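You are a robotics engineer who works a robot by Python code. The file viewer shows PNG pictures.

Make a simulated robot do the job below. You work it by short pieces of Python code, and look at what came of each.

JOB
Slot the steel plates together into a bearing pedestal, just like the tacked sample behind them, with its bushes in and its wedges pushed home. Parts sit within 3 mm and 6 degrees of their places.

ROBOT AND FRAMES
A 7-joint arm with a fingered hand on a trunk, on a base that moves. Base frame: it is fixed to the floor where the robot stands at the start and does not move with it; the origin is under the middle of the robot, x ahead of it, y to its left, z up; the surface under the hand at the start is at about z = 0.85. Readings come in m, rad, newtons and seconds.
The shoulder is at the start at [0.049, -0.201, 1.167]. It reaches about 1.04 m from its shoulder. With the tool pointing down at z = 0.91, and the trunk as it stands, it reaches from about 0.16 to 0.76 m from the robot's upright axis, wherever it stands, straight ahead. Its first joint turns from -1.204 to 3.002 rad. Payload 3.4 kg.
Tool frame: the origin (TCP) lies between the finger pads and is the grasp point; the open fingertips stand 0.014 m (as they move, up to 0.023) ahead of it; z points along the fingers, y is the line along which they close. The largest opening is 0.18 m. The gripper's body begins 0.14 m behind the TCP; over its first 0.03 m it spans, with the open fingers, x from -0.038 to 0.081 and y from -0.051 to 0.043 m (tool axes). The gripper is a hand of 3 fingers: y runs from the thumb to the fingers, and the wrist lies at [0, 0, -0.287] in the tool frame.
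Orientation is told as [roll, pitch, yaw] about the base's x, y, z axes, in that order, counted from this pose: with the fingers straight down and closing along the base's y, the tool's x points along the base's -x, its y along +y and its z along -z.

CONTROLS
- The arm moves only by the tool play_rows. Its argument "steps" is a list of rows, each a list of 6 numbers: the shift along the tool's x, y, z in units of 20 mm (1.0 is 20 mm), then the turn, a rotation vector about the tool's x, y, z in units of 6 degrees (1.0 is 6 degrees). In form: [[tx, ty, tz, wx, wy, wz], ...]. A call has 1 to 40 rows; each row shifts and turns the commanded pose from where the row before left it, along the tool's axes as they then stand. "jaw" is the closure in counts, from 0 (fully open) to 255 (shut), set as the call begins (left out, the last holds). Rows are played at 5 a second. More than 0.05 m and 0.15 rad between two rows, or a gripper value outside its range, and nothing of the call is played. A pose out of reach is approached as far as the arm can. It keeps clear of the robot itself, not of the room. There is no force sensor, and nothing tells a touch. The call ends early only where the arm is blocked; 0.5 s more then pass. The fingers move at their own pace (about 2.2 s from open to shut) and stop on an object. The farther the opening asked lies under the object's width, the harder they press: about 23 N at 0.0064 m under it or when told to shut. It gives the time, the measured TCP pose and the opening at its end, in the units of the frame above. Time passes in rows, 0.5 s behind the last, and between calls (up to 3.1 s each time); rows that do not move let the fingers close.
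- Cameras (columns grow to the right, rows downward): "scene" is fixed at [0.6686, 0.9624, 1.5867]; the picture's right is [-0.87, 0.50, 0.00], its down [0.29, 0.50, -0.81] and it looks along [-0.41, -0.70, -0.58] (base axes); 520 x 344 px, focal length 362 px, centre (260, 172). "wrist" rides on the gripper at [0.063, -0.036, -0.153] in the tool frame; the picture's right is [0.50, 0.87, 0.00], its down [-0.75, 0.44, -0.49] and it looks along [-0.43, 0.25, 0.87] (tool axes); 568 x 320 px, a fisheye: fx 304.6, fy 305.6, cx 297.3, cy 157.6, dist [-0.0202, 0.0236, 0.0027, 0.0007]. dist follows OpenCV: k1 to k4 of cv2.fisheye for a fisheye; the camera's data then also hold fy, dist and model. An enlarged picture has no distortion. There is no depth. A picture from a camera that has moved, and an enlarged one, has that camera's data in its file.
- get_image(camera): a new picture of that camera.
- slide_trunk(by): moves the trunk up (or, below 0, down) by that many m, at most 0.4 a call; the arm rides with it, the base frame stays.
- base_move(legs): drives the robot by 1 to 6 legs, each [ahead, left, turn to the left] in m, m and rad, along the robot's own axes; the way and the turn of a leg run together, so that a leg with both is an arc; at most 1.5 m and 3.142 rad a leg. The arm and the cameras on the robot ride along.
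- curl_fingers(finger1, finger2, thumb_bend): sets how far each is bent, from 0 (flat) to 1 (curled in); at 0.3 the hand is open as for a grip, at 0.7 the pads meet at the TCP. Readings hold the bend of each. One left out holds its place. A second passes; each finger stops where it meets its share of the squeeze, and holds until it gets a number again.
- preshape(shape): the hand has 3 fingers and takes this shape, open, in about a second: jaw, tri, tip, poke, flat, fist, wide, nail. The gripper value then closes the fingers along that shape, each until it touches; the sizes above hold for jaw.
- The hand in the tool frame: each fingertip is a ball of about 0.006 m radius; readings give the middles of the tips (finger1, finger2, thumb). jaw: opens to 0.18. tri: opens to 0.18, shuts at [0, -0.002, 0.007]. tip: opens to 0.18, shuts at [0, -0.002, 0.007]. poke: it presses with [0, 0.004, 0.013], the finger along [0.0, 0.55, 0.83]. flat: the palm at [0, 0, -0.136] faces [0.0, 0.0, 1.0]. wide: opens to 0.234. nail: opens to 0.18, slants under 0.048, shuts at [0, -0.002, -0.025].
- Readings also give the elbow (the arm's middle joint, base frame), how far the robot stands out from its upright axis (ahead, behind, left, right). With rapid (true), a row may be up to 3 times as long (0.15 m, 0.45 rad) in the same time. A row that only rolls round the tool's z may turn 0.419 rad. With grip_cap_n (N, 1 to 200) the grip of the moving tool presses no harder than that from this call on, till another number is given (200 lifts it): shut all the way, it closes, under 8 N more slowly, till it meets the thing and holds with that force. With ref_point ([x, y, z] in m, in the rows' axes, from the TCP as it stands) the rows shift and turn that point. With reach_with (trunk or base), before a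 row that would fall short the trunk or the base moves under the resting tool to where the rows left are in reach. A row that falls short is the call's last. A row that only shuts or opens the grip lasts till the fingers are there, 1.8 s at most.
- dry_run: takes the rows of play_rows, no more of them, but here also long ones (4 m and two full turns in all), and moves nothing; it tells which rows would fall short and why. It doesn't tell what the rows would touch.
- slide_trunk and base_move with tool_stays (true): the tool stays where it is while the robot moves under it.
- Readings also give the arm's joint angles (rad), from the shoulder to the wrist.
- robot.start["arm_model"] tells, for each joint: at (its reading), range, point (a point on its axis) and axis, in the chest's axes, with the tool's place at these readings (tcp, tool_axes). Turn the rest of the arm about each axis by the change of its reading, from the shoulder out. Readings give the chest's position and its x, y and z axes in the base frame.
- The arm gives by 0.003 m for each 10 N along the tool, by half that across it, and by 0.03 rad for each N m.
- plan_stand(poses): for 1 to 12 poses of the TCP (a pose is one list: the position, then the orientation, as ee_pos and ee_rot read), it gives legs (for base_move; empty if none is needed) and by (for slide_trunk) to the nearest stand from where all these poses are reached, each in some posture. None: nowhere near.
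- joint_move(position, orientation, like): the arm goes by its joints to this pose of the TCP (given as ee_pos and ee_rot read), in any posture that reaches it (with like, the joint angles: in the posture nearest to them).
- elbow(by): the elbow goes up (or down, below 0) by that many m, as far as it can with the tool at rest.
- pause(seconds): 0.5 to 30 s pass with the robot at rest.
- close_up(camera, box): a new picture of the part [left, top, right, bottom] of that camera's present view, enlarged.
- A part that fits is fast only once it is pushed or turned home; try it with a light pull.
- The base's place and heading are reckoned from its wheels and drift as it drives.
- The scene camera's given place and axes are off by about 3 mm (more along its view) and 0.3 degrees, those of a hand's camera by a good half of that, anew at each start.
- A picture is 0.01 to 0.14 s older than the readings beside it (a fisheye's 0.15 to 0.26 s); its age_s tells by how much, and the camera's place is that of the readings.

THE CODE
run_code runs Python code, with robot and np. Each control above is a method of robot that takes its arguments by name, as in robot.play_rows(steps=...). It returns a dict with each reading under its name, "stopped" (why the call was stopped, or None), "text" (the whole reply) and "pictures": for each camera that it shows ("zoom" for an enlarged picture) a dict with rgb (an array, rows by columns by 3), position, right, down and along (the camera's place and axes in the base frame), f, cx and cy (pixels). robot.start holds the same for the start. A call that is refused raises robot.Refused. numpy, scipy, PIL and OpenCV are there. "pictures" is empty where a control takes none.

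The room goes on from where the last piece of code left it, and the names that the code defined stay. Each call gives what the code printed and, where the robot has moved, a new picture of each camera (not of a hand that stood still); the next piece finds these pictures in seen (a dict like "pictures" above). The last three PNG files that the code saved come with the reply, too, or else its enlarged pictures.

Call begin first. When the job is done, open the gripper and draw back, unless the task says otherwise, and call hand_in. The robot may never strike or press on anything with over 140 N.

Request:
begin()

```text
The code runs in /workdir/runs/start0.
clock: 0.0
ee_pos: [0.4253, -0.1919, 1.0867]
ee_rot: [0.002, 0.0, -0.002]
grip_width: 0.1801
shape: jaw
bend: [0.3, 0.3, 0.3]
fingertips: [[0.084, 0.0483, 0.0068], [-0.0826, 0.0487, 0.0068], [-0.0001, -0.0954, 0.0074]]
joint angles: [-0.171, 2.517, 0.412, 1.974, -0.721, 1.244, 2.164]
elbow: [0.1607, -0.4166, 1.4699]
trunk travel left (down, up): [-0.275, 0.267]
robot x, y, heading: [0.0029, 0.0019, -0.0]
stands out: [0.518, 0.256, 0.237, 0.506]
chest position: [0.0322, -0.0055, 1.1681]
chest axes: [[0.9952, 0.0004, -0.0983], [0.0, 1.0, 0.0042], [0.0983, -0.0041, 0.9951]]
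at 0 s; pictures: scene, wrist
```

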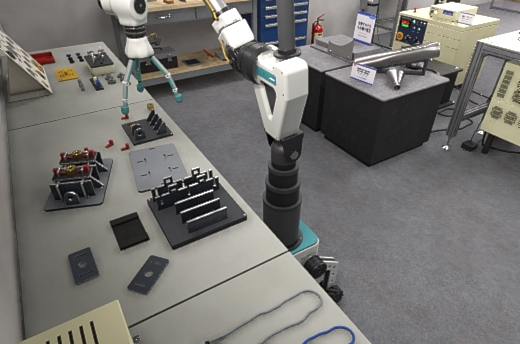

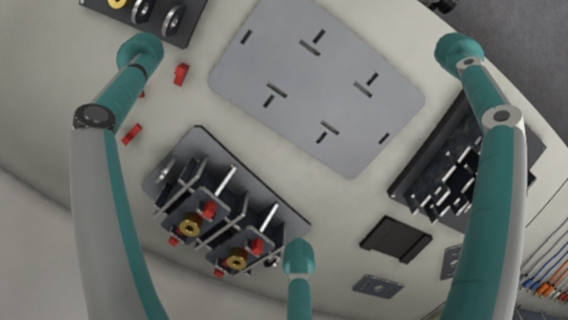

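```python
import json
print({k:(v if k!='pictures' else None) for k,v in robot.start.items()})
for k,p in robot.start['pictures'].items():
    print(k,{a:b for a,b in p.items() if a!='rgb'})
r=robot.close_up(camera='scene',box=[30,130,130,220])
r=robot.close_up(camera='scene',box=[135,155,255,255])
r=robot.close_up(camera='scene',box=[90,90,190,190])
```

```text
{'stopped': None, 'text': 'clock: 0.0\nee_pos: [0.4253, -0.1919, 1.0867]\nee_rot: [0.002, 0.0, -0.002]\ngrip_width: 0.1801\nshape: jaw\nbend: [0.3, 0.3, 0.3]\nfingertips: [[0.084, 0.0483, 0.0068], [-0.0826, 0.0487, 0.0068], [-0.0001, -0.0954, 0.0074]]\njoint angles: [-0.171, 2.517, 0.412, 1.974, -0.721, 1.244, 2.164]\nelbow: [0.1607, -0.4166, 1.4699]\ntrunk travel left (down, up): [-0.275, 0.267]\nrobot x, y, heading: [0.0029, 0.0019, -0.0]\nstands out: [0.518, 0.256, 0.237, 0.506]\nchest position: [0.0322, -0.0055, 1.1681]\nchest axes: [[0.9952, 0.0004, -0.0983], [0.0, 1.0, 0.0042], [0.0983, -0.0041, 0.9951]]', 'clock': 0.0, 'ee_pos': [0.4253, -0.1919, 1.0867], 'ee_rot': [0.002, 0.0, -0.002], 'grip_width': 0.1801, 'shape': 'jaw', 'bend': [0.3, 0.3, 0.3], 'fingertips': [[0.084, 0.0483, 0.0068], [-0.0826, 0.0487, 0.0068], [-0.0001, -0.0954, 0.0074]], 'joint angles': [-0.171, 2.517, 0.412, 1.974, -0.721, 1.244, 2.164], 'elbow': [0.1607, -0.4166, 1.4699], 'trunk travel left (down, up)': [-0.275, 0.267], 'robot x, y, heading': [0.0029, 0.0019, -0.0], 'stands out': [0.518, 0.256, 0.237, 0.506], 'chest position': [0.0322, -0.0055, 1.1681], 'chest axes': [[0.9952, 0.0004, -0.0983], [0.0, 1.0, 0.0042], [0.0983, -0.0041, 0.9951]], 'pictures': None, 'arm_model': {'at': [-0.17122, 2.51659, 0.4126, 1.97344, -0.72082, 1.2439, 2.16491], 'range': [[-1.15192, 2.96706], [-0.40143, 2.56563], [-2.56563, 2.56563], [0.03491, 2.51327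], [-2.86234, 2.86234], [-2.00713, 2.00713], [-3.00197, 3.00197]], 'point': [[0.0169, -0.1212, 0.0009], [0.0169, -0.1961, 0.0012], [0.0326, -0.2633, 0.0938], [0.0995, -0.4095, 0.3122], [0.2078, -0.3627, 0.3091], [0.3676, -0.1804, 0.2461], [0.3731, -0.1807, 0.1913]], 'axis': [[-0.0004, -1.0, 0.0041], [-0.9858, 0.0011, 0.1679], [0.1359, -0.5818, 0.8019], [-0.3051, 0.7455, 0.5926], [0.8139, 0.5272, -0.2442], [-0.5555, 0.8293, -0.0614], [0.1002, -0.0065, -0.9949]], 'slides': [False, False, False, False, False, False, False], 'tcp': [0.3964, -0.1822, -0.0397], 'tool_axes': [[-0.995, 0.0011, -0.1002], [0.0018, 1.0, -0.0064], [0.1002, -0.0065, -0.9949]]}}
scene {'position': array([0.6686, 0.9624, 1.5867]), 'right': array([-0.8658,  0.5004,  0.    ]), 'down': array([ 0.2918,  0.5048, -0.8124]), 'along': array([-0.4066, -0.7034, -0.5831]), 'f': 361.7, 'cx': 260.0, 'cy': 172.0, 'age_s': 0.026}
wrist {'position': array([ 0.3621, -0.2286,  1.2391]), 'right': array([-0.499 ,  0.8666,  0.0022]), 'down': array([0.755 , 0.4335, 0.492 ]), 'along': array([ 0.4253,  0.2471, -0.8707]), 'f': 304.6, 'cx': 297.3, 'cy': 157.6, 'fy': 305.6, 'dist': array([-0.0202,  0.0236,  0.0027,  0.0007]), 'model': 'fisheye', 'age_s': 0.233}
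at 0 s; pictures: 002_zoom.png, 003_zoom.png, 004_zoom.png
```

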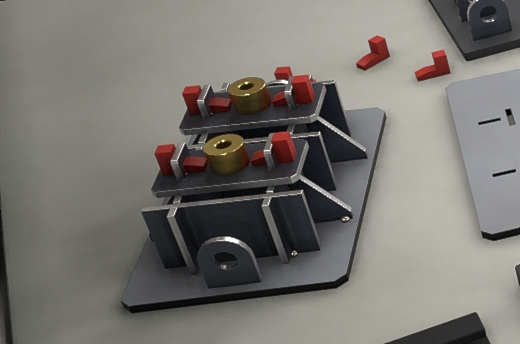

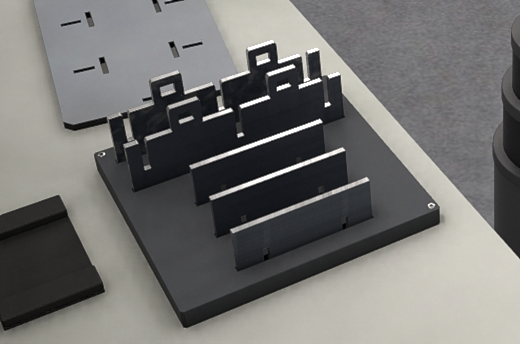

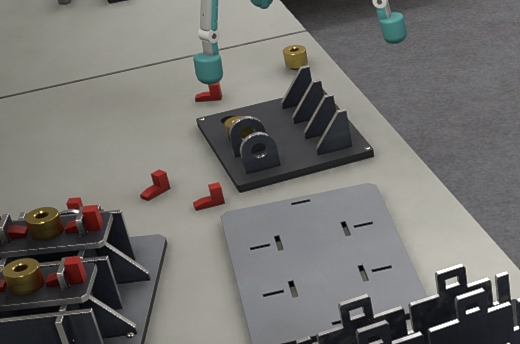

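```python
r=robot.close_up(camera='wrist',box=[130,110,330,300])
print({a:b for a,b in r['pictures']['zoom'].items() if a!='rgb'}, r['pictures']['zoom']['rgb'].shape)
r=robot.close_up(camera='wrist',box=[195,0,435,190])
r=robot.close_up(camera='scene',box=[55,200,185,305])
```

```text
{'position': array([ 0.3621, -0.2286,  1.2391]), 'right': array([-0.499 ,  0.8666,  0.0022]), 'down': array([0.755 , 0.4335, 0.492 ]), 'along': array([ 0.4253,  0.2471, -0.8707]), 'f': 719.5, 'cx': 483.9, 'cy': 141.9, 'age_s': 0.233} (568, 568, 3)
at 0 s; pictures: 005_zoom.png, 006_zoom.png, 007_zoom.png
```

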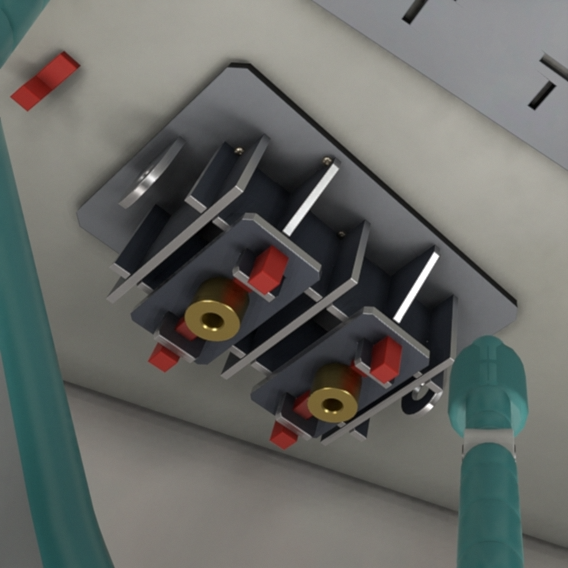

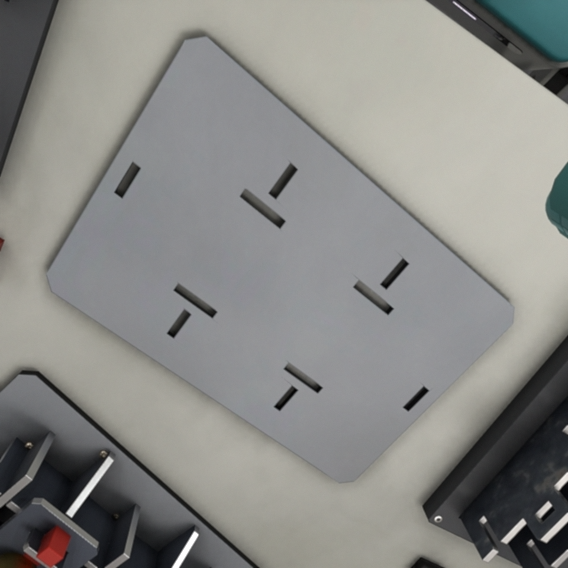

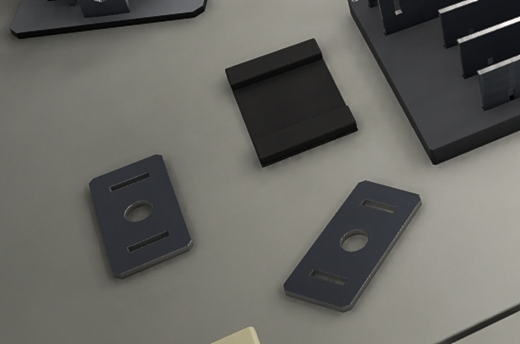

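```python
import time, cv2
from PIL import Image, ImageDraw
from scipy.spatial.transform import Rotation as Rot
np.set_printoptions(precision=4,suppress=True,linewidth=160)
R0=np.diag([-1.,1.,-1.])
def rpy2R(rpy): return Rot.from_euler('xyz',rpy).as_matrix()@R0
def R2rpy(R): return Rot.from_matrix(R@R0.T).as_euler('xyz')
S={'last':robot.start}
def upd(r):
    if 'ee_pos' in r: S['last']=r
    return r
def cur():
    r=S['last']; return np.array(r['ee_pos']),rpy2R(r['ee_rot'])
def camR(p): 
    M=np.stack([p['right'],p['down'],p['along']],1)
    U,_,Vt=np.linalg.svd(M); return U@Vt
def pix2ray(p,uv):
    uv=np.atleast_2d(np.array(uv,float))
    if p.get('model')=='fisheye':
        K=np.array([[p['f'],0,p['cx']],[0,p['fy'],p['cy']],[0,0,1]])
        n=cv2.fisheye.undistortPoints(uv.reshape(-1,1,2),K,np.array(p['dist'])).reshape(-1,2)
    else:
        n=np.stack([(uv[:,0]-p['cx'])/p['f'],(uv[:,1]-p['cy'])/p.get('fy',p['f'])],1)
    d=np.c_[n,np.ones(len(n))]@camR(p).T
    return d/np.linalg.norm(d,axis=1,keepdims=True)
def pix2z(p,uv,z):
    d=pix2ray(p,uv); o=np.array(p['position'])
    return o+d*((z-o[2])/d[:,2])[:,None]
def proj(p,X):
    X=np.atleast_2d(np.array(X,float)); c=(X-np.array(p['position']))@camR(p)
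    if p.get('model')=='fisheye':
        r=np.hypot(c[:,0],c[:,1]); th=np.arctan2(r,c[:,2]); k=p['dist']
        td=th*(1+k[0]*th**2+k[1]*th**4+k[2]*th**6+k[3]*th**8)
        s=td/np.maximum(r,1e-9)
        return np.stack([p['f']*c[:,0]*s+p['cx'],p['fy']*c[:,1]*s+p['cy']],1)
    return np.stack([p['f']*c[:,0]/c[:,2]+p['cx'],p.get('fy',p['f'])*c[:,1]/c[:,2]+p['cy']],1)
sc=robot.start['pictures']['scene']; w=robot.start['pictures']['wrist']
for n,uv in dict(base1=(131,152),base2=(174,143),base3=(137,193),sample1=(45,209),sample2=(103,203),sample3=(113,158),rack1=(148,200),rack2=(174,249),rack3=(247,219),cap1=(83,266),cap2=(148,275),blk=(129,230),edge1=(322,291),edge2=(168,116),bush=(150,108),wedge1=(126,116),wedge2=(110,145),wedge3=(126,148),rack21=(122,124),rack22=(135,145),rack23=(172,135)).items():
    print(n,pix2z(sc,uv,0.85)[0])
```

```text
base1 [ 0.5127 -0.283   0.85  ]
base2 [ 0.3499 -0.2649  0.85  ]
base3 [ 0.5573 -0.0244  0.85  ]
sample1 [ 0.8211 -0.0873  0.85  ]
sample2 [ 0.6621 -0.0278  0.85  ]
sample3 [ 0.5805 -0.2747  0.85  ]
rack1 [0.5364 0.0281 0.85  ]
rack2 [0.5336 0.2658 0.85  ]
rack3 [0.3075 0.2609 0.85  ]
cap1 [0.7548 0.2045 0.85  ]
cap2 [0.6185 0.316  0.85  ]
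blk [0.6209 0.1324 0.85  ]
edge1 [0.271  0.5712 0.85  ]
edge2 [ 0.2956 -0.5017  0.85  ]
bush [ 0.3418 -0.6221  0.85  ]
wedge1 [ 0.4576 -0.5953  0.85  ]
wedge2 [ 0.5709 -0.3752  0.85  ]
wedge3 [ 0.5222 -0.3216  0.85  ]
rack21 [ 0.4904 -0.5277  0.85  ]
rack22 [ 0.4865 -0.3265  0.85  ]
rack23 [ 0.3359 -0.3295  0.85  ]
at 0 s; pictures: none, as the robot has not moved
```

```python
def rows_between(p0,Ra,p1,Rb,step=0.03,astep=0.12,nmin=1):
    dR=Rot.from_matrix(Ra.T@Rb).as_rotvec()
    n=int(max(nmin,np.ceil(np.linalg.norm(p1-p0)/step-1e-9),np.ceil(np.linalg.norm(dR)/astep-1e-9)))
    rows=[];Rk=Ra.copy(); dp=(p1-p0)/n; w=dR/n
    for i in range(n):
        t=Rk.T@dp
        rows.append([float(x) for x in list(t/0.02)+list(w/np.radians(6))])
        Rk=Rk@Rot.from_rotvec(w).as_matrix()
    return rows
def play(rows,**kw):
    r=None
    for i in range(0,len(rows),40):
        r=upd(robot.play_rows(steps=rows[i:i+40],**kw))
        if r['stopped']: print('STOPPED:',r['stopped']); break
    return r
def goto(p,R=None,step=0.03,astep=0.12,**kw):
    p0,Ra=cur()
    if R is None: R=Ra
    R=np.array(R)
    if R.shape==(3,): R=rpy2R(R)
    r=play(rows_between(p0,Ra,np.array(p,float),R,step,astep),**kw)
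    return r
def st():
    r=S['last']; print('pos',r['ee_pos'],'rot',r['ee_rot'],'w',r['grip_width'],'t',r['clock'],'q',r['joint angles'])
def save(img,name):
    Image.fromarray(img).save(name)
VIEWS={}
r=goto([0.45,-0.15,1.06],[0,0,0]); print(r['text'])
r=goto([0.45,-0.15,1.06],[0,0,0]); st()
r=play([[0]*6]); st()
r=play([[0]*6]); st()
```

```text
clock: 2.0
ee_pos: [0.4472, -0.1485, 1.0603]
ee_rot: [0.004, 0.001, -0.002]
grip_width: 0.1801
shape: jaw
bend: [0.3, 0.3, 0.3]
fingertips: [[0.084, 0.0483, 0.0068], [-0.0826, 0.0487, 0.0068], [-0.0001, -0.0954, 0.0074]]
joint angles: [-0.386, 2.522, 0.623, 1.92, -0.813, 1.246, 2.321]
elbow: [0.2209, -0.4065, 1.4445]
joints allow a turn about the tool's z of: [0.698, -5.585]
trunk travel left (down, up): [-0.275, 0.267]
robot x, y, heading: [0.0029, 0.0019, -0.0]
stands out: [0.548, 0.256, 0.237, 0.5]
chest position: [0.0326, -0.0054, 1.1681]
chest axes: [[0.9951, 0.0004, -0.0985], [0.0, 1.0, 0.0041], [0.0985, -0.004, 0.9951]]
pos [0.4503, -0.1514, 1.0612] rot [-0.01, 0.0, 0.0] w 0.1801 t 2.7 q [-0.403, 2.517, 0.644, 1.911, -0.836, 1.265, 2.334]
pos [0.4506, -0.1512, 1.0613] rot [-0.01, 0.0, 0.002] w 0.1801 t 3.0 q [-0.403, 2.517, 0.646, 1.909, -0.836, 1.265, 2.334]
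pos [0.4505, -0.1512, 1.0614] rot [-0.01, 0.0, 0.002] w 0.1801 t 3.3 q [-0.403, 2.517, 0.646, 1.909, -0.836, 1.265, 2.334]
at 3 s; pictures: scene, wrist
```

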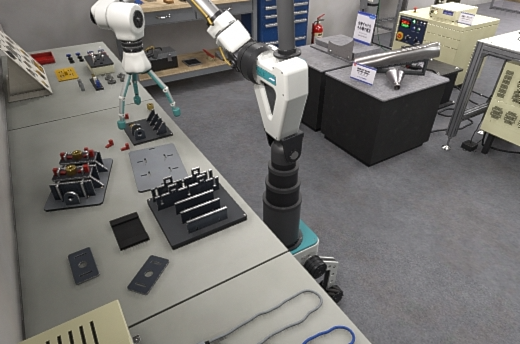

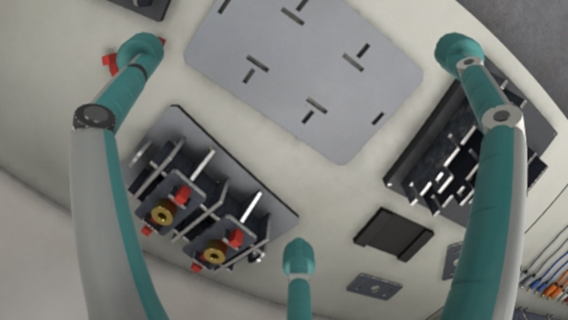

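```python
CAM_T=np.array([0.063,-0.036,-0.153])
p0,Ra=cur()
w=seen['wrist']
CAM_R=Ra.T@camR(w); CAM_T=Ra.T@(np.array(w['position'])-p0)
print(CAM_R,CAM_T)
S['cmd']=(p0.copy(),Ra.copy())
def apply_rows(p,R,rows):
    p=p.copy();R=R.copy()
    for r in rows:
        p=p+R@(np.array(r[:3])*0.02); R=R@Rot.from_rotvec(np.array(r[3:])*np.radians(6)).as_matrix()
    return p,R
def wristcam():
    p,R=cur(); C=R@CAM_R
    return dict(position=p+R@CAM_T,right=C[:,0],down=C[:,1],along=C[:,2],f=304.6,fy=305.6,cx=297.3,cy=157.6,dist=np.array([-0.0202,0.0236,0.0027,0.0007]),model='fisheye')
def zoombox(box,cam='wrist'):
    r=robot.close_up(camera=cam,box=[float(b) for b in box]); z=dict(r['pictures']['zoom'])
    z['ee']=cur()
    return z
def zoomat(X,half=50,cam='wrist'):
    c=wristcam() if cam=='wrist' else sc
    W,H=(568,320) if cam=='wrist' else (520,344)
    u,v=proj(c,X)[0]
    u=min(max(u,half),W-half); v=min(max(v,half),H-half)
    return zoombox([round(u-half),round(v-half),round(u+half),round(v+half)],cam)
def lookpose(X,R,d):
    R=np.array(R); 
    if R.shape==(3,): R=rpy2R(R)
    C=R@CAM_R
    return np.array(X)-C[:,2]*d-R@CAM_T
def rect(pics,O,U,V,ur,vr,res):
    # resample onto plane O+u*U+v*V ; image x=u, image y=v
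    if isinstance(pics,dict): pics=[pics]
    us=np.arange(ur[0],ur[1],res); vs=np.arange(vr[0],vr[1],res)
    uu,vv=np.meshgrid(us,vs); X=np.array(O)+uu[...,None]*np.array(U)+vv[...,None]*np.array(V)
    out=np.zeros(uu.shape+(3,),np.uint8); best=np.full(uu.shape,-1e9)
    for p in pics:
        q=proj(p,X.reshape(-1,3)).reshape(uu.shape+(2,)).astype(np.float32)
        h,w_=p['rgb'].shape[:2]
        m=np.minimum(np.minimum(q[...,0],w_-1-q[...,0]),np.minimum(q[...,1],h-1-q[...,1]))
        sc_=np.where(m>0,np.minimum(m,200)+p['f'],-1e9)
        im=cv2.remap(np.ascontiguousarray(p['rgb']),q[...,0],q[...,1],cv2.INTER_LINEAR)
        k=sc_>best; out[k]=im[k]; best[k]=sc_[k]
    return out
print(lookpose([0.455,-0.15,0.856],[0,0,0],0.34))
r=goto(lookpose([0.455,-0.15,0.856],[0,0,0],0.34),[0,0,0]); st()
t=time.time()
z=zoomat([0.455,-0.15,0.856],50); print(time.time()-t, {a:b for a,b in z.items() if a!='rgb'},z['rgb'].shape)
```

```text
[[ 0.496  -0.7556 -0.4278]
 [ 0.8683  0.431   0.2454]
 [-0.001  -0.4932  0.8699]] [ 0.0618 -0.0349 -0.1518]
[ 0.3713 -0.1986  1.    ]
pos [0.3718, -0.1953, 0.999] rot [0.01, -0.001, 0.0] w 0.1801 t 4.7 q [-0.354, 2.276, 0.581, 2.204, -1.04, 1.222, 2.471]
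0.9905335903167725 {'position': array([ 0.3087, -0.2334,  1.1506]), 'right': array([-0.5002,  0.8658,  0.0069]), 'down': array([0.7529, 0.431 , 0.4974]), 'along': array([ 0.4277,  0.254 , -0.8675]), 'f': 1695.1, 'cx': 302.7, 'cy': 292.9, 'age_s': 0.247, 'ee': (array([ 0.3718, -0.1953,  0.999 ]), array([[-1.    , -0.    ,  0.001 ],
       [-0.    ,  1.    ,  0.01  ],
       [-0.001 ,  0.01  , -0.9999]]))} (568, 568, 3)
at 5 s; pictures: scene, wrist, 014_zoom.png
```

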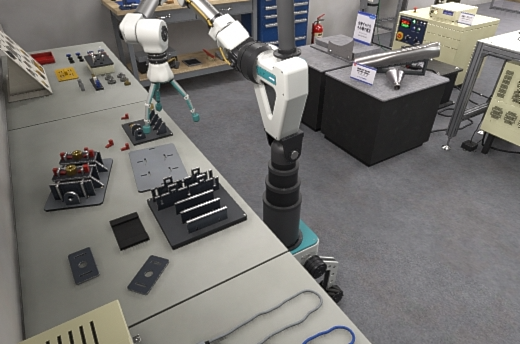

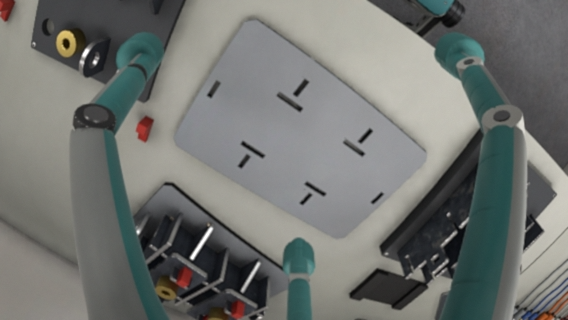

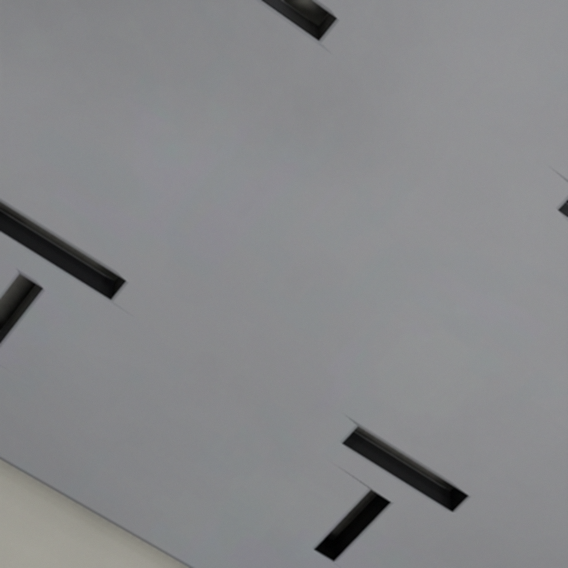

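```python
for i in range(2):
    r=robot.get_image(camera='wrist'); print(r.keys(), r['text']); w=r['pictures']['wrist']; print(w['position'],w['right'],w['down'],w['along'])
print(seen['wrist']['position'],seen['wrist']['along'])
for i in range(3):
    r=upd(robot.pause(seconds=0.5)); st()
    w=robot.get_image(camera='wrist')['pictures']['wrist']
    p0,Ra=cur(); print(w['position'],Ra.T@(w['position']-p0), Rot.from_matrix(Ra.T@camR(w)).as_rotvec())
r=play([[0]*6]); st(); print(r['pictures'].keys())
```

```text
dict_keys(['stopped', 'text', 'taken', 'pictures']) taken
[ 0.3087 -0.2334  1.1506] [-0.5002  0.8658  0.0069] [0.7529 0.431  0.4974] [ 0.4277  0.254  -0.8675]
dict_keys(['stopped', 'text', 'taken', 'pictures']) taken
[ 0.3087 -0.2334  1.1506] [-0.5002  0.8658  0.0069] [0.7529 0.431  0.4974] [ 0.4277  0.254  -0.8675]
[ 0.3087 -0.2334  1.1506] [ 0.4277  0.254  -0.8675]
pos [0.3715, -0.1953, 0.9992] rot [0.008, 0.0, 0.0] w 0.1801 t 5.2 q [-0.356, 2.278, 0.581, 2.203, -1.038, 1.223, 2.47]
[ 0.3094 -0.234   1.152 ] [ 0.0621 -0.0375 -0.1531] [-0.465  -0.2692  1.0234]
pos [0.3715, -0.1954, 0.9992] rot [0.008, 0.0, 0.0] w 0.1801 t 5.7 q [-0.356, 2.278, 0.581, 2.203, -1.038, 1.225, 2.47]
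[ 0.3094 -0.2341  1.1521] [ 0.0621 -0.0375 -0.1532] [-0.465  -0.2691  1.0234]
pos [0.3715, -0.1954, 0.9992] rot [0.008, 0.0, 0.0] w 0.1801 t 6.2 q [-0.356, 2.276, 0.581, 2.203, -1.038, 1.225, 2.47]
[ 0.3093 -0.2341  1.1521] [ 0.0622 -0.0375 -0.1532] [-0.4653 -0.2691  1.0235]
pos [0.3715, -0.1954, 0.9992] rot [0.008, 0.0, 0.0] w 0.1801 t 6.4 q [-0.356, 2.278, 0.581, 2.203, -1.038, 1.223, 2.47]
dict_keys([])
at 6 s; pictures: scene, wrist
```

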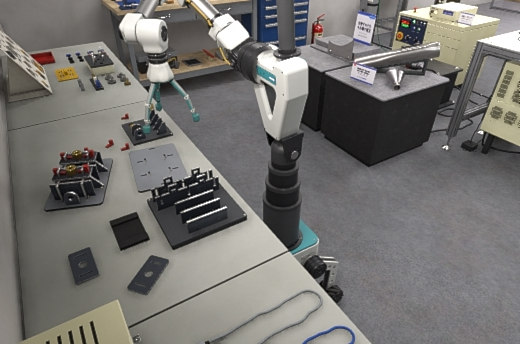

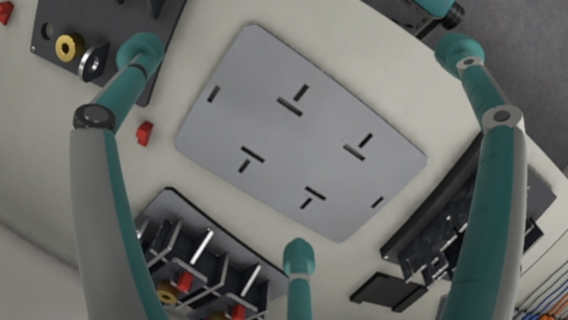

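```python
def settle(t=0.8):
    return upd(robot.pause(seconds=t))
def tiles(box,size=100):
    l,t,r,b=box
    l=max(l,0);t=max(t,0);r=min(r,568);b=min(b,320)
    nx=int(max(1,np.ceil((r-l-size)/(size*0.85)+1))); ny=int(max(1,np.ceil((b-t-size)/(size*0.85)+1)))
    xs=np.linspace(l,r-size,nx) if nx>1 else [min(max((l+r-size)/2,0),568-size)]
    ys=np.linspace(t,b-size,ny) if ny>1 else [min(max((t+b-size)/2,0),320-size)]
    return [zoombox([round(x),round(y),round(x)+size,round(y)+size]) for y in ys for x in xs]
def tilesX(Xs,size=100,m=8):
    q=proj(wristcam(),Xs); 
    return tiles([q[:,0].min()-m,q[:,1].min()-m,q[:,0].max()+m,q[:,1].max()+m],size)
def grid(img,ur,vr,res,stepmm=10,lab=20,col=(255,255,0)):
    im=Image.fromarray(img); d=ImageDraw.Draw(im)
    for k in range(int(np.ceil(ur[0]*1000/stepmm)),int(np.floor(ur[1]*1000/stepmm))+1):
        x=(k*stepmm/1000-ur[0])/res; d.line([(x,0),(x,6)],fill=col); d.line([(x,img.shape[0]-6),(x,img.shape[0])],fill=col)
        if (k*stepmm)%lab==0: d.text((x-8,7),str(k*stepmm),fill=col)
    for k in range(int(np.ceil(vr[0]*1000/stepmm)),int(np.floor(vr[1]*1000/stepmm))+1):
        y=(k*stepmm/1000-vr[0])/res; d.line([(0,y),(6,y)],fill=col); d.line([(img.shape[1]-6,y),(img.shape[1],y)],fill=col)
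        if (k*stepmm)%lab==0: d.text((8,y-5),str(k*stepmm),fill=col)
    return np.array(im)
def top(pics,z,xr,yr,res,name=None,gain=1.0):
    # image right = +y, image down = +x
    im=rect(pics,[0,0,z],[0,1,0],[1,0,0],yr,xr,res)
    if gain!=1: im=(255*(im/255.)**(1/gain)).astype(np.uint8)
    if name: save(grid(im,yr,xr,res),name)
    return im
VIEWS['b0']=tiles([170,15,435,245],110)
im=top(VIEWS['b0'],0.858,(0.33,0.58),(-0.31,0.02),0.0003,'a.png')
```

```text
at 6 s; pictures: a.png
```

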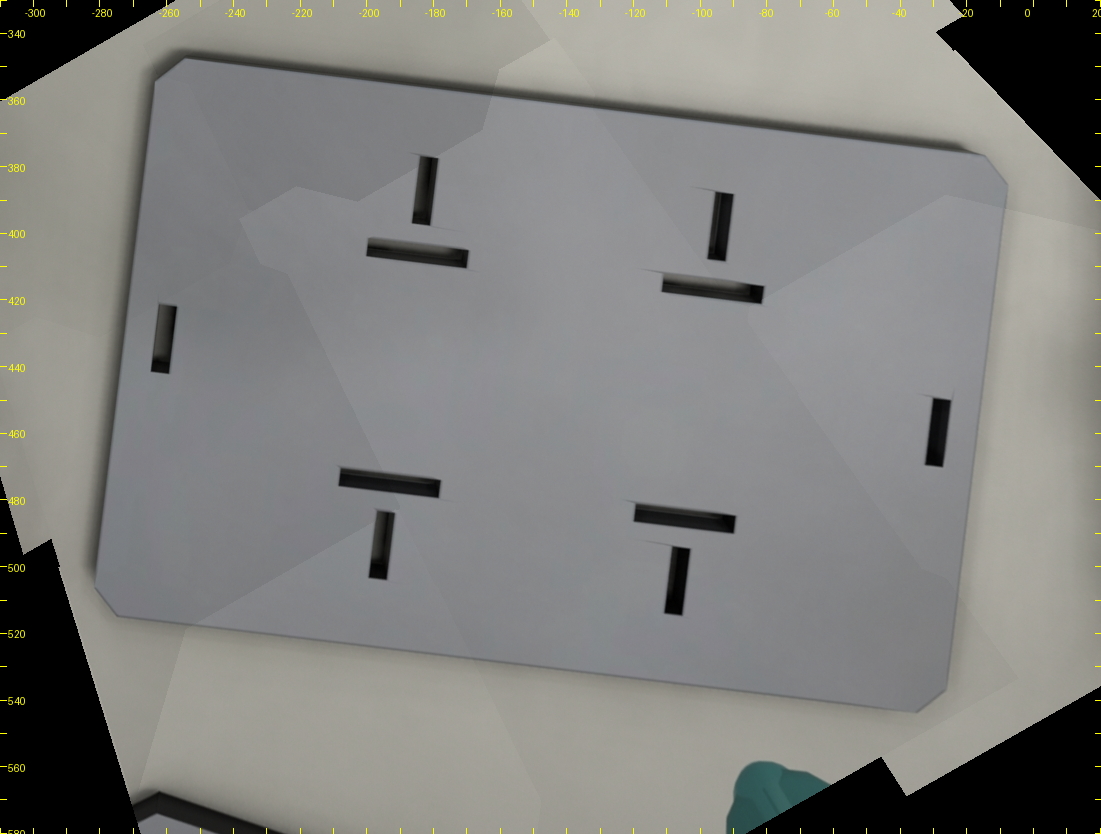

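```python
Xs=[0.68,-0.19,0.90]
P=lookpose(Xs,[0,0,-0.5],0.33); print(P)
r=goto(P,[0,0,-0.5]); settle(); st()
VIEWS['s0']=tiles([150,30,440,300],130)
z=zoombox([150,20,450,310]); save(z['rgb'],'b.png')
im=top(VIEWS['s0'],0.858,(0.54,0.90),(-0.38,0.02),0.0004,'a.png',gain=1.3)
```

```text
[ 0.5882 -0.1924  1.0353]
pos [0.5892, -0.193, 1.0374] rot [0.002, 0.0, -0.497] w 0.1801 t 9.6 q [-0.733, 2.522, 0.791, 1.464, -0.955, 1.389, 2.618]
at 10 s; pictures: scene, wrist, b.png, a.png
```

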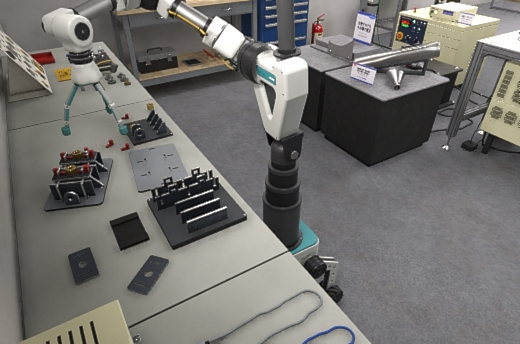

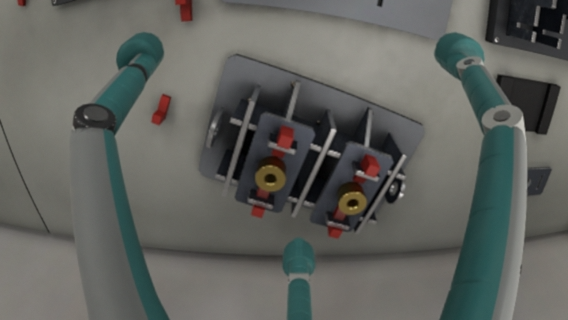

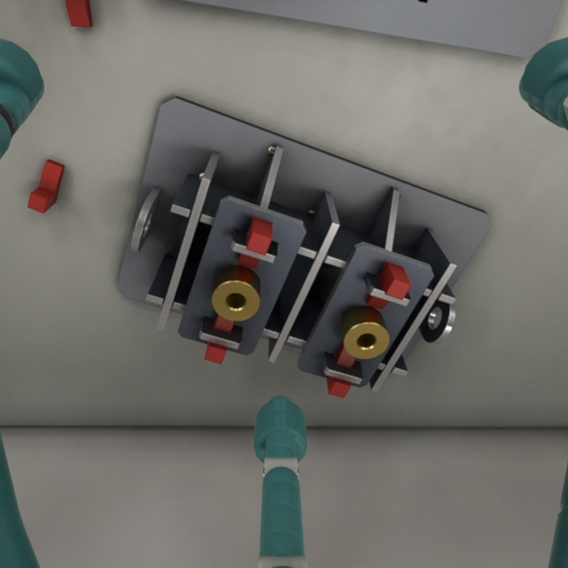

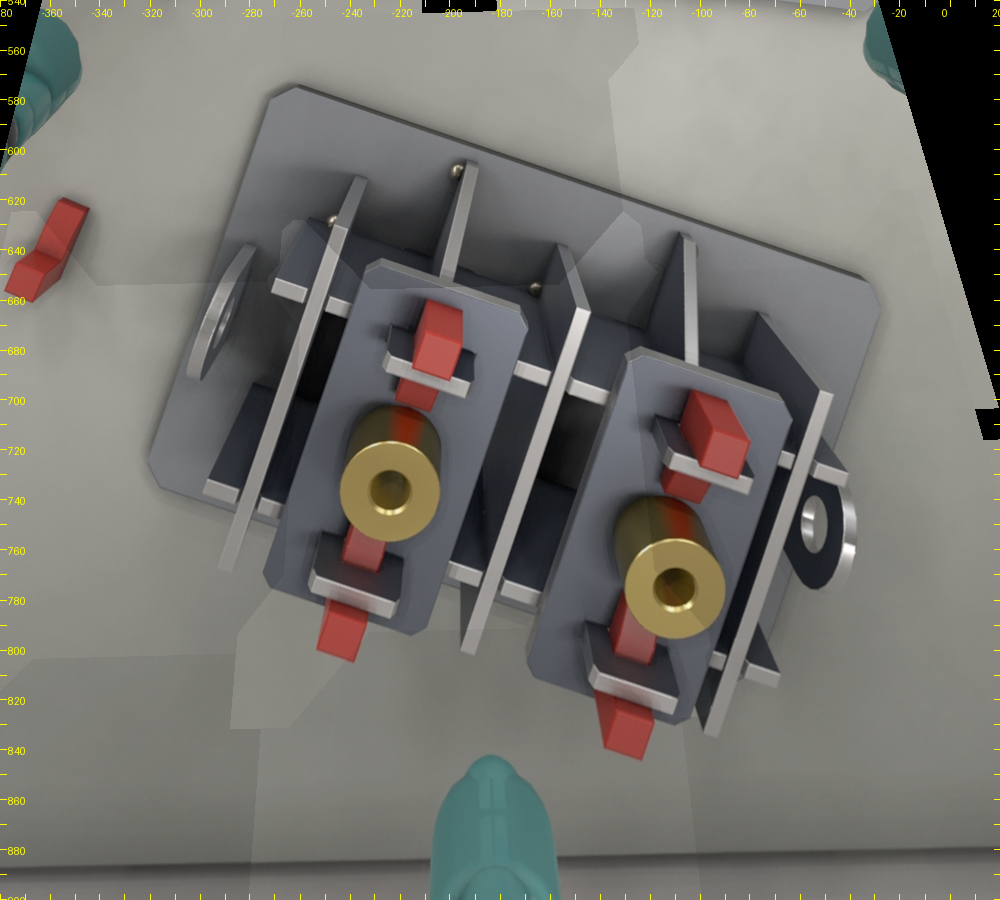

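```python
CAM_T=np.array([0.0627,-0.0365,-0.1525])
CAM_R=Rot.from_rotvec([-0.465,-0.2692,1.0234]).as_matrix(); print(CAM_R)
def Rcam(az,tilt=0):
    # tool orientation so camera looks along azimuth az (deg), tilt deg more toward horizontal
    R=rpy2R([0,0,np.radians(az-30)])
    right=(R@CAM_R)[:,0]
    return Rot.from_rotvec(right*np.radians(tilt)*TS).as_matrix()@R
TS=1
if (Rcam(0,20)@CAM_R)[2,2]<(Rcam(0,0)@CAM_R)[2,2]: TS=-1
R=Rcam(72,25); print((R@CAM_R)[:,2])
P=lookpose([0.68,-0.21,0.90],R,0.36); print(P,R2rpy(R))
p0,Ra=cur()
print(robot.dry_run(steps=rows_between(p0,Ra,P,R))['text'])
```

```text
[[ 0.4997 -0.7543 -0.4257]
 [ 0.8662  0.4355  0.2451]
 [ 0.0005 -0.4912  0.871 ]]
[ 0.2519  0.7733 -0.5818]
[ 0.6293 -0.3645  1.0019] [ 0.2289 -0.3748  0.6897]
every row is in reach
fingertips at the last pose, as now bent (base frame): [[0.537, -0.378, 0.975], [0.657, -0.28, 1.035], [0.695, -0.43, 0.975]]
at 10 s; pictures: scene, wrist
```

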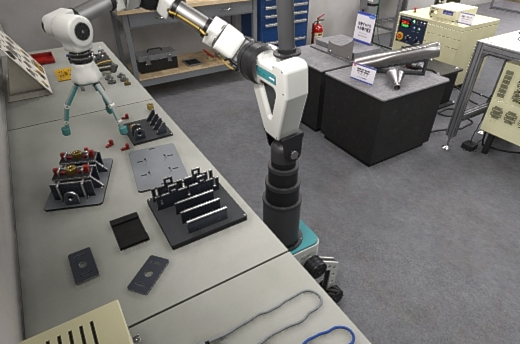

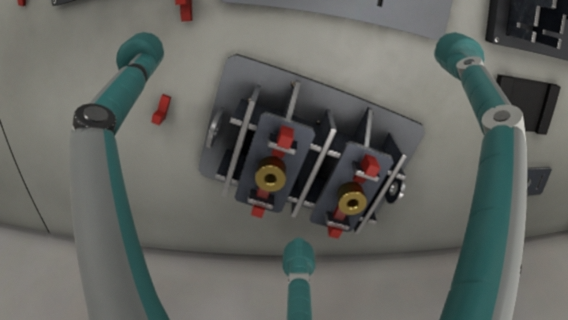

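```python
r=goto(P,R); settle(); st()
z=zoombox([190,50,410,270]); save(z['rgb'][::-1,::-1],'b.png'); VIEWS['s1']=[z]
VIEWS['s1']+=tiles([200,80,400,250],100)
z=zoomat([0.675,-0.225,0.93],55); save(z['rgb'][::-1,::-1],'a.png'); VIEWS['s1'].append(z)
```

```text
pos [0.6288, -0.3653, 1.0023] rot [0.228, -0.372, 0.683] w 0.1801 t 13.2 q [-0.862, 2.075, 0.824, 1.257, -0.836, 1.321, 0.84]
at 13 s; pictures: scene, wrist, b.png, a.png
```

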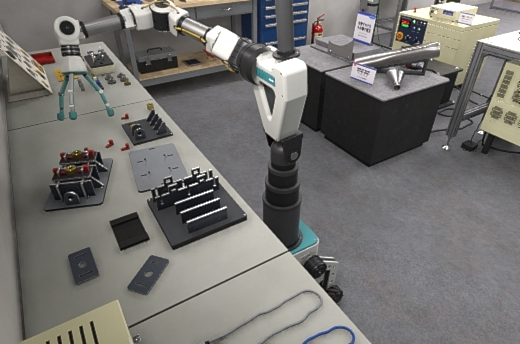

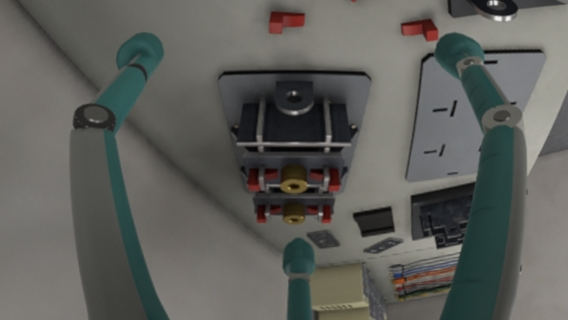

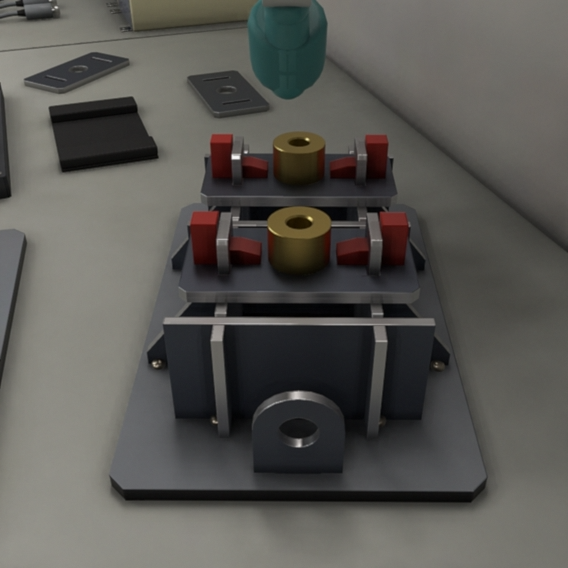

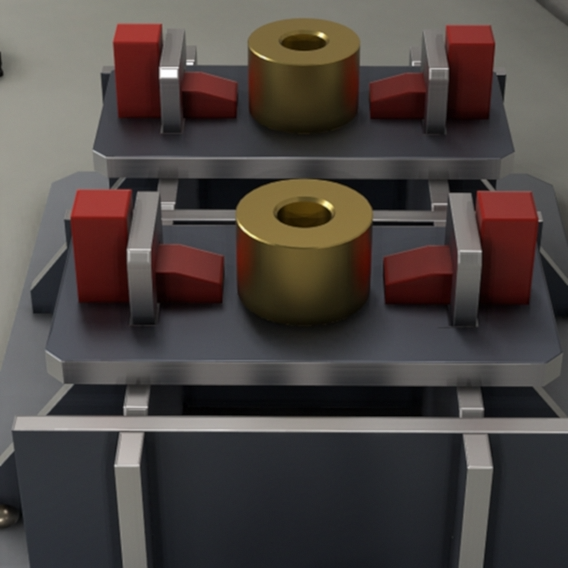

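```python
R=Rcam(0,0)
P=lookpose([0.45,-0.45,0.86],R,0.36); print(P,R2rpy(R))
r=goto(P,R); settle(); st()
VIEWS['r0']=tiles([100,10,500,300],130)
im=top(VIEWS['r0'],0.85,(0.29,0.70),(-0.70,-0.25),0.0004,'a.png',gain=1.3)
```

```text
[ 0.3457 -0.4495  1.0211] [ 0.      0.     -0.5236]
pos [0.3467, -0.4502, 1.0213] rot [-0.004, 0.001, -0.518] w 0.1801 t 17.2 q [-0.386, 1.473, 0.927, 1.974, -1.48, 2.021, 2.445]
at 17 s; pictures: scene, wrist, a.png
```

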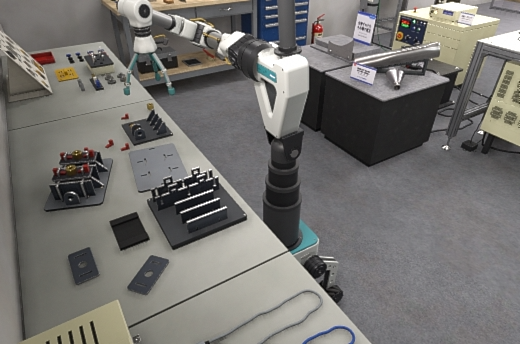

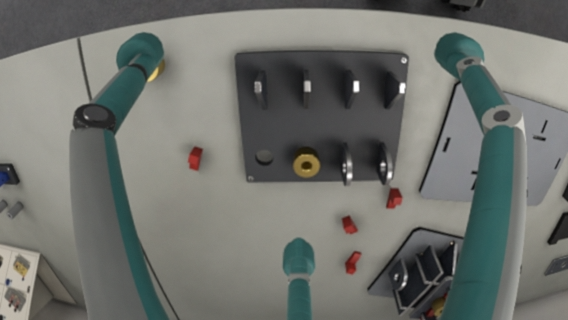

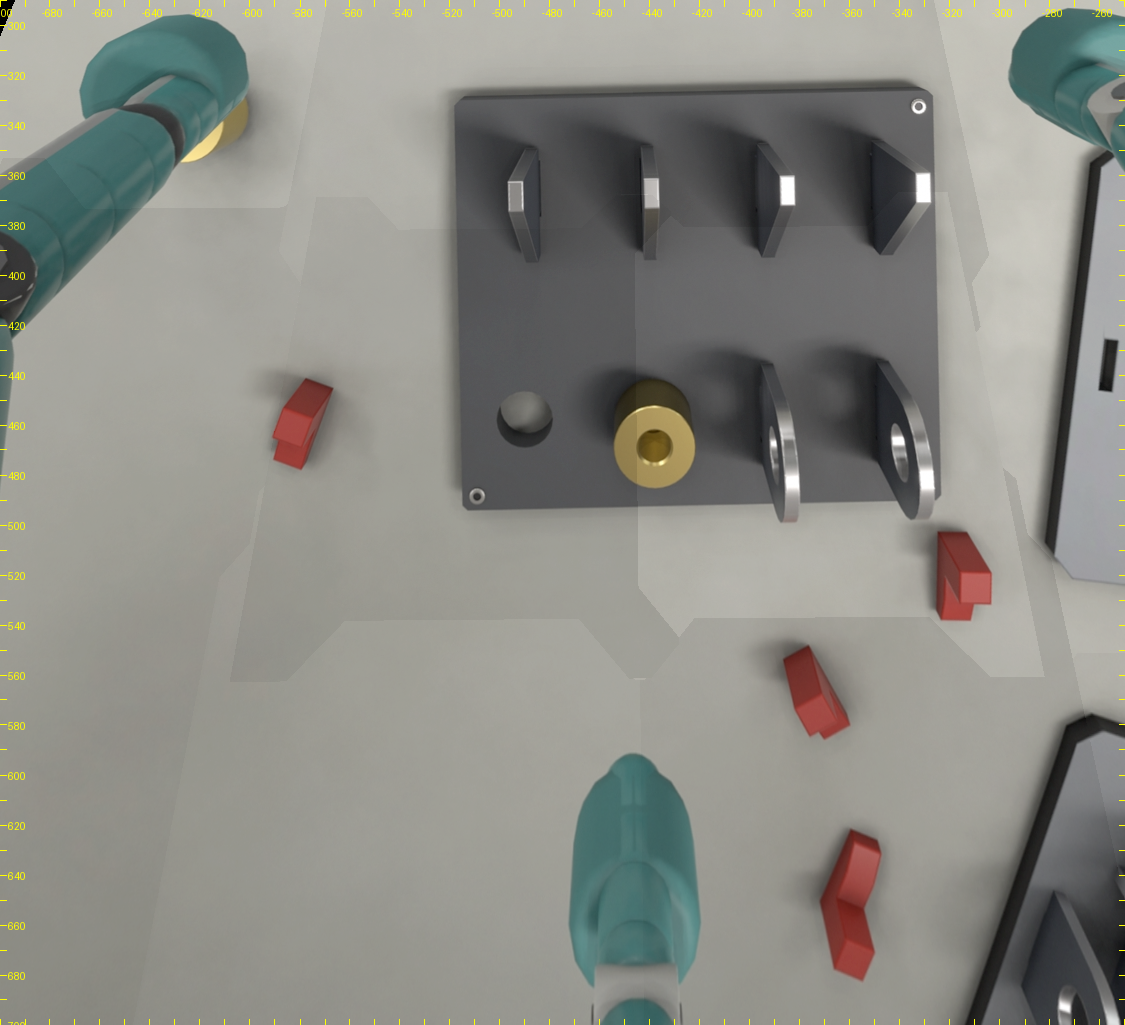

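```python
R=Rcam(80,20)
P=lookpose([0.41,-0.47,0.87],R,0.36); print(P,R2rpy(R))
p0,Ra=cur()
print(robot.dry_run(steps=rows_between(p0,Ra,P,R))['text'])
r=goto(P,R); settle(); st()
VIEWS['r1']=tiles([140,10,470,260],110)
z=zoombox([150,0,450,260]); save(z['rgb'][::-1,::-1],'b.png')
im=rect(VIEWS['r1'],[0,-0.487,0],[1,0,0],[0,0,-1],(0.32,0.42),(-0.94,-0.84),0.00015); save(grid(im,(0.32,0.42),(-0.94,-0.84),0.00015,5,10),'a.png')
```

```text
[ 0.3829 -0.6207  0.9857] [ 0.1799 -0.3008  0.8455]
every row is in reach
fingertips at the last pose, as now bent (base frame): [[0.294, -0.648, 0.961], [0.399, -0.53, 1.011], [0.458, -0.677, 0.962]]
pos [0.3843, -0.6207, 0.9853] rot [0.179, -0.302, 0.849] w 0.1801 t 20.9 q [-0.483, 1.443, 0.941, 1.229, -1.447, 1.946, 0.347]
at 21 s; pictures: scene, wrist, b.png, a.png
```

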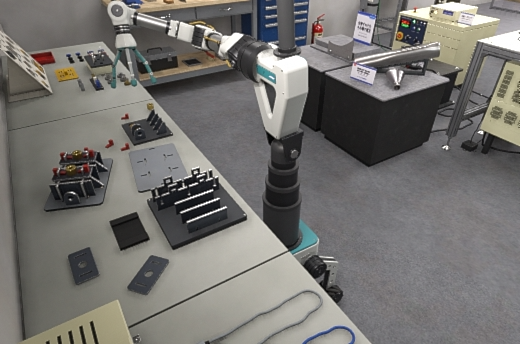

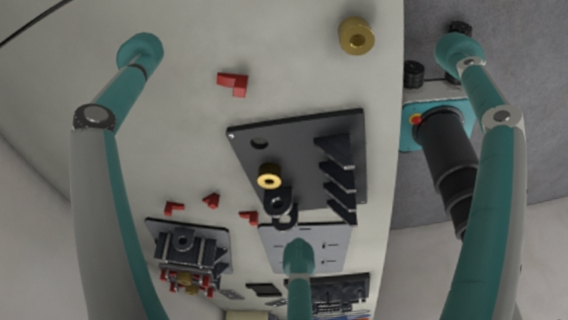

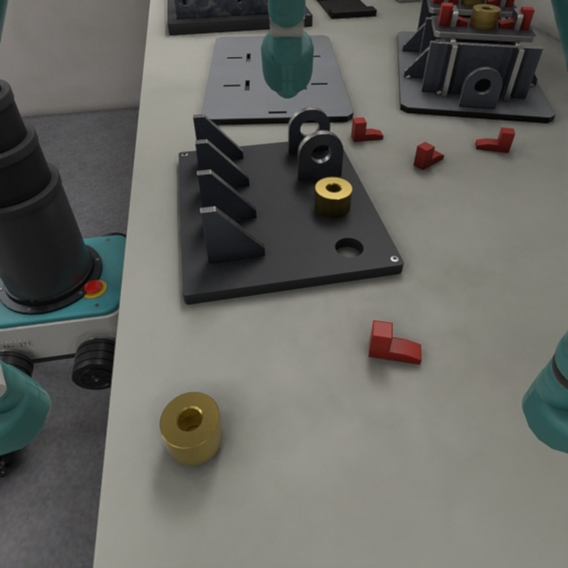

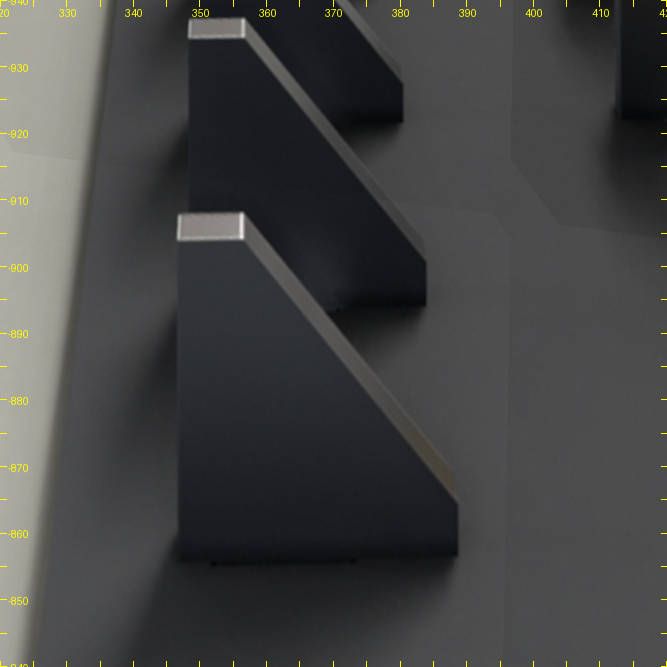

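```python
r=goto([0.38,-0.45,1.08],Rcam(60,0))
R=Rcam(80,15)
P=lookpose([0.42,0.12,0.90],R,0.36); print(P,R2rpy(R))
p0,Ra=cur()
d=robot.dry_run(steps=rows_between(p0,Ra,P,R)); print(d['text'])
if 'every row is in reach' in d['text']:
    r=goto(P,R); settle(); st()
    VIEWS['l1']=tiles([150,40,450,260],110)
    z=zoombox([150,20,450,300]); save(z['rgb'][::-1,::-1],'b.png')
```

```text
[ 0.3948 -0.0202  1.0286] [ 0.1331 -0.2261  0.8577]
every row is in reach
fingertips at the last pose, as now bent (base frame): [[0.305, -0.051, 1.01], [0.41, 0.071, 1.048], [0.468, -0.08, 1.011]]
pos [0.393, -0.0214, 1.0283] rot [0.125, -0.224, 0.861] w 0.1801 t 27.9 q [-0.698, 2.447, 1.025, 2.114, -1.004, 1.054, 1.859]
at 28 s; pictures: scene, wrist, b.png
```

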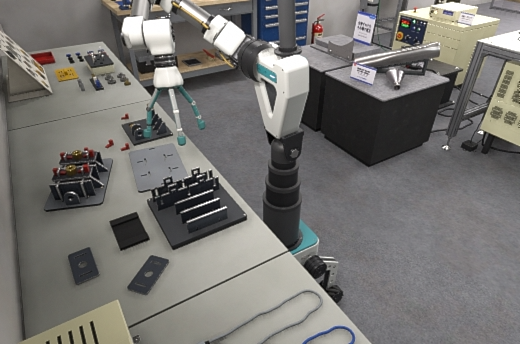

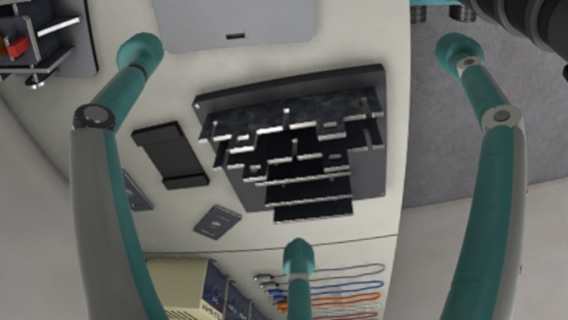

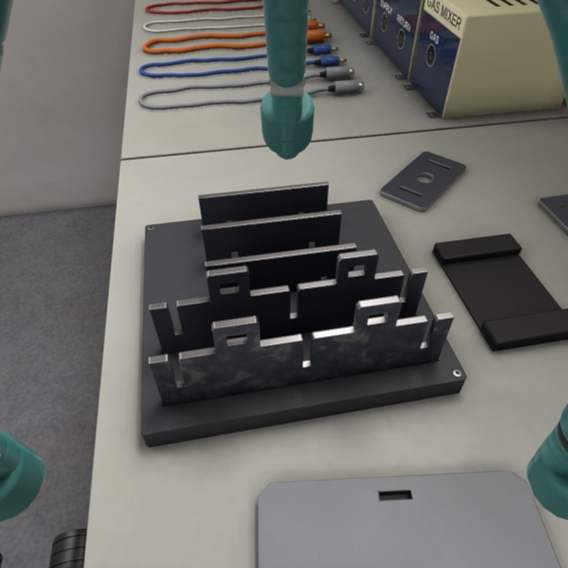

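```python
R=Rcam(20,0)
P=lookpose([0.50,0.16,0.88],R,0.36); print(P,R2rpy(R))
p0,Ra=cur()
d=robot.dry_run(steps=rows_between(p0,Ra,P,R)); print(d['text'])
if 'every row is in reach' in d['text']:
    r=goto(P,R); settle(); st()
    VIEWS['l0']=tiles([130,0,470,320],130)
    im=top(VIEWS['l0'],0.87,(0.28,0.85),(-0.02,0.42),0.0005,'a.png',gain=1.5)
```

```text
[0.4018 0.1248 1.0411] [ 0.      0.     -0.1745]
would fall short: row 3, 4, 5, 6, 7, 8, 9 (row 3: joint 2 at its end (1 is at the shoulder); short by 0.006 m and 0.035 rad; another posture of the arm reaches the last pose; with reach_with the robot looks for a place from which the rows are in reach)
fingertips at the last pose, as now bent (base frame): [[0.329, 0.186, 1.037], [0.493, 0.158, 1.036], [0.386, 0.03, 1.036]]
at 28 s; pictures: scene, wrist
```

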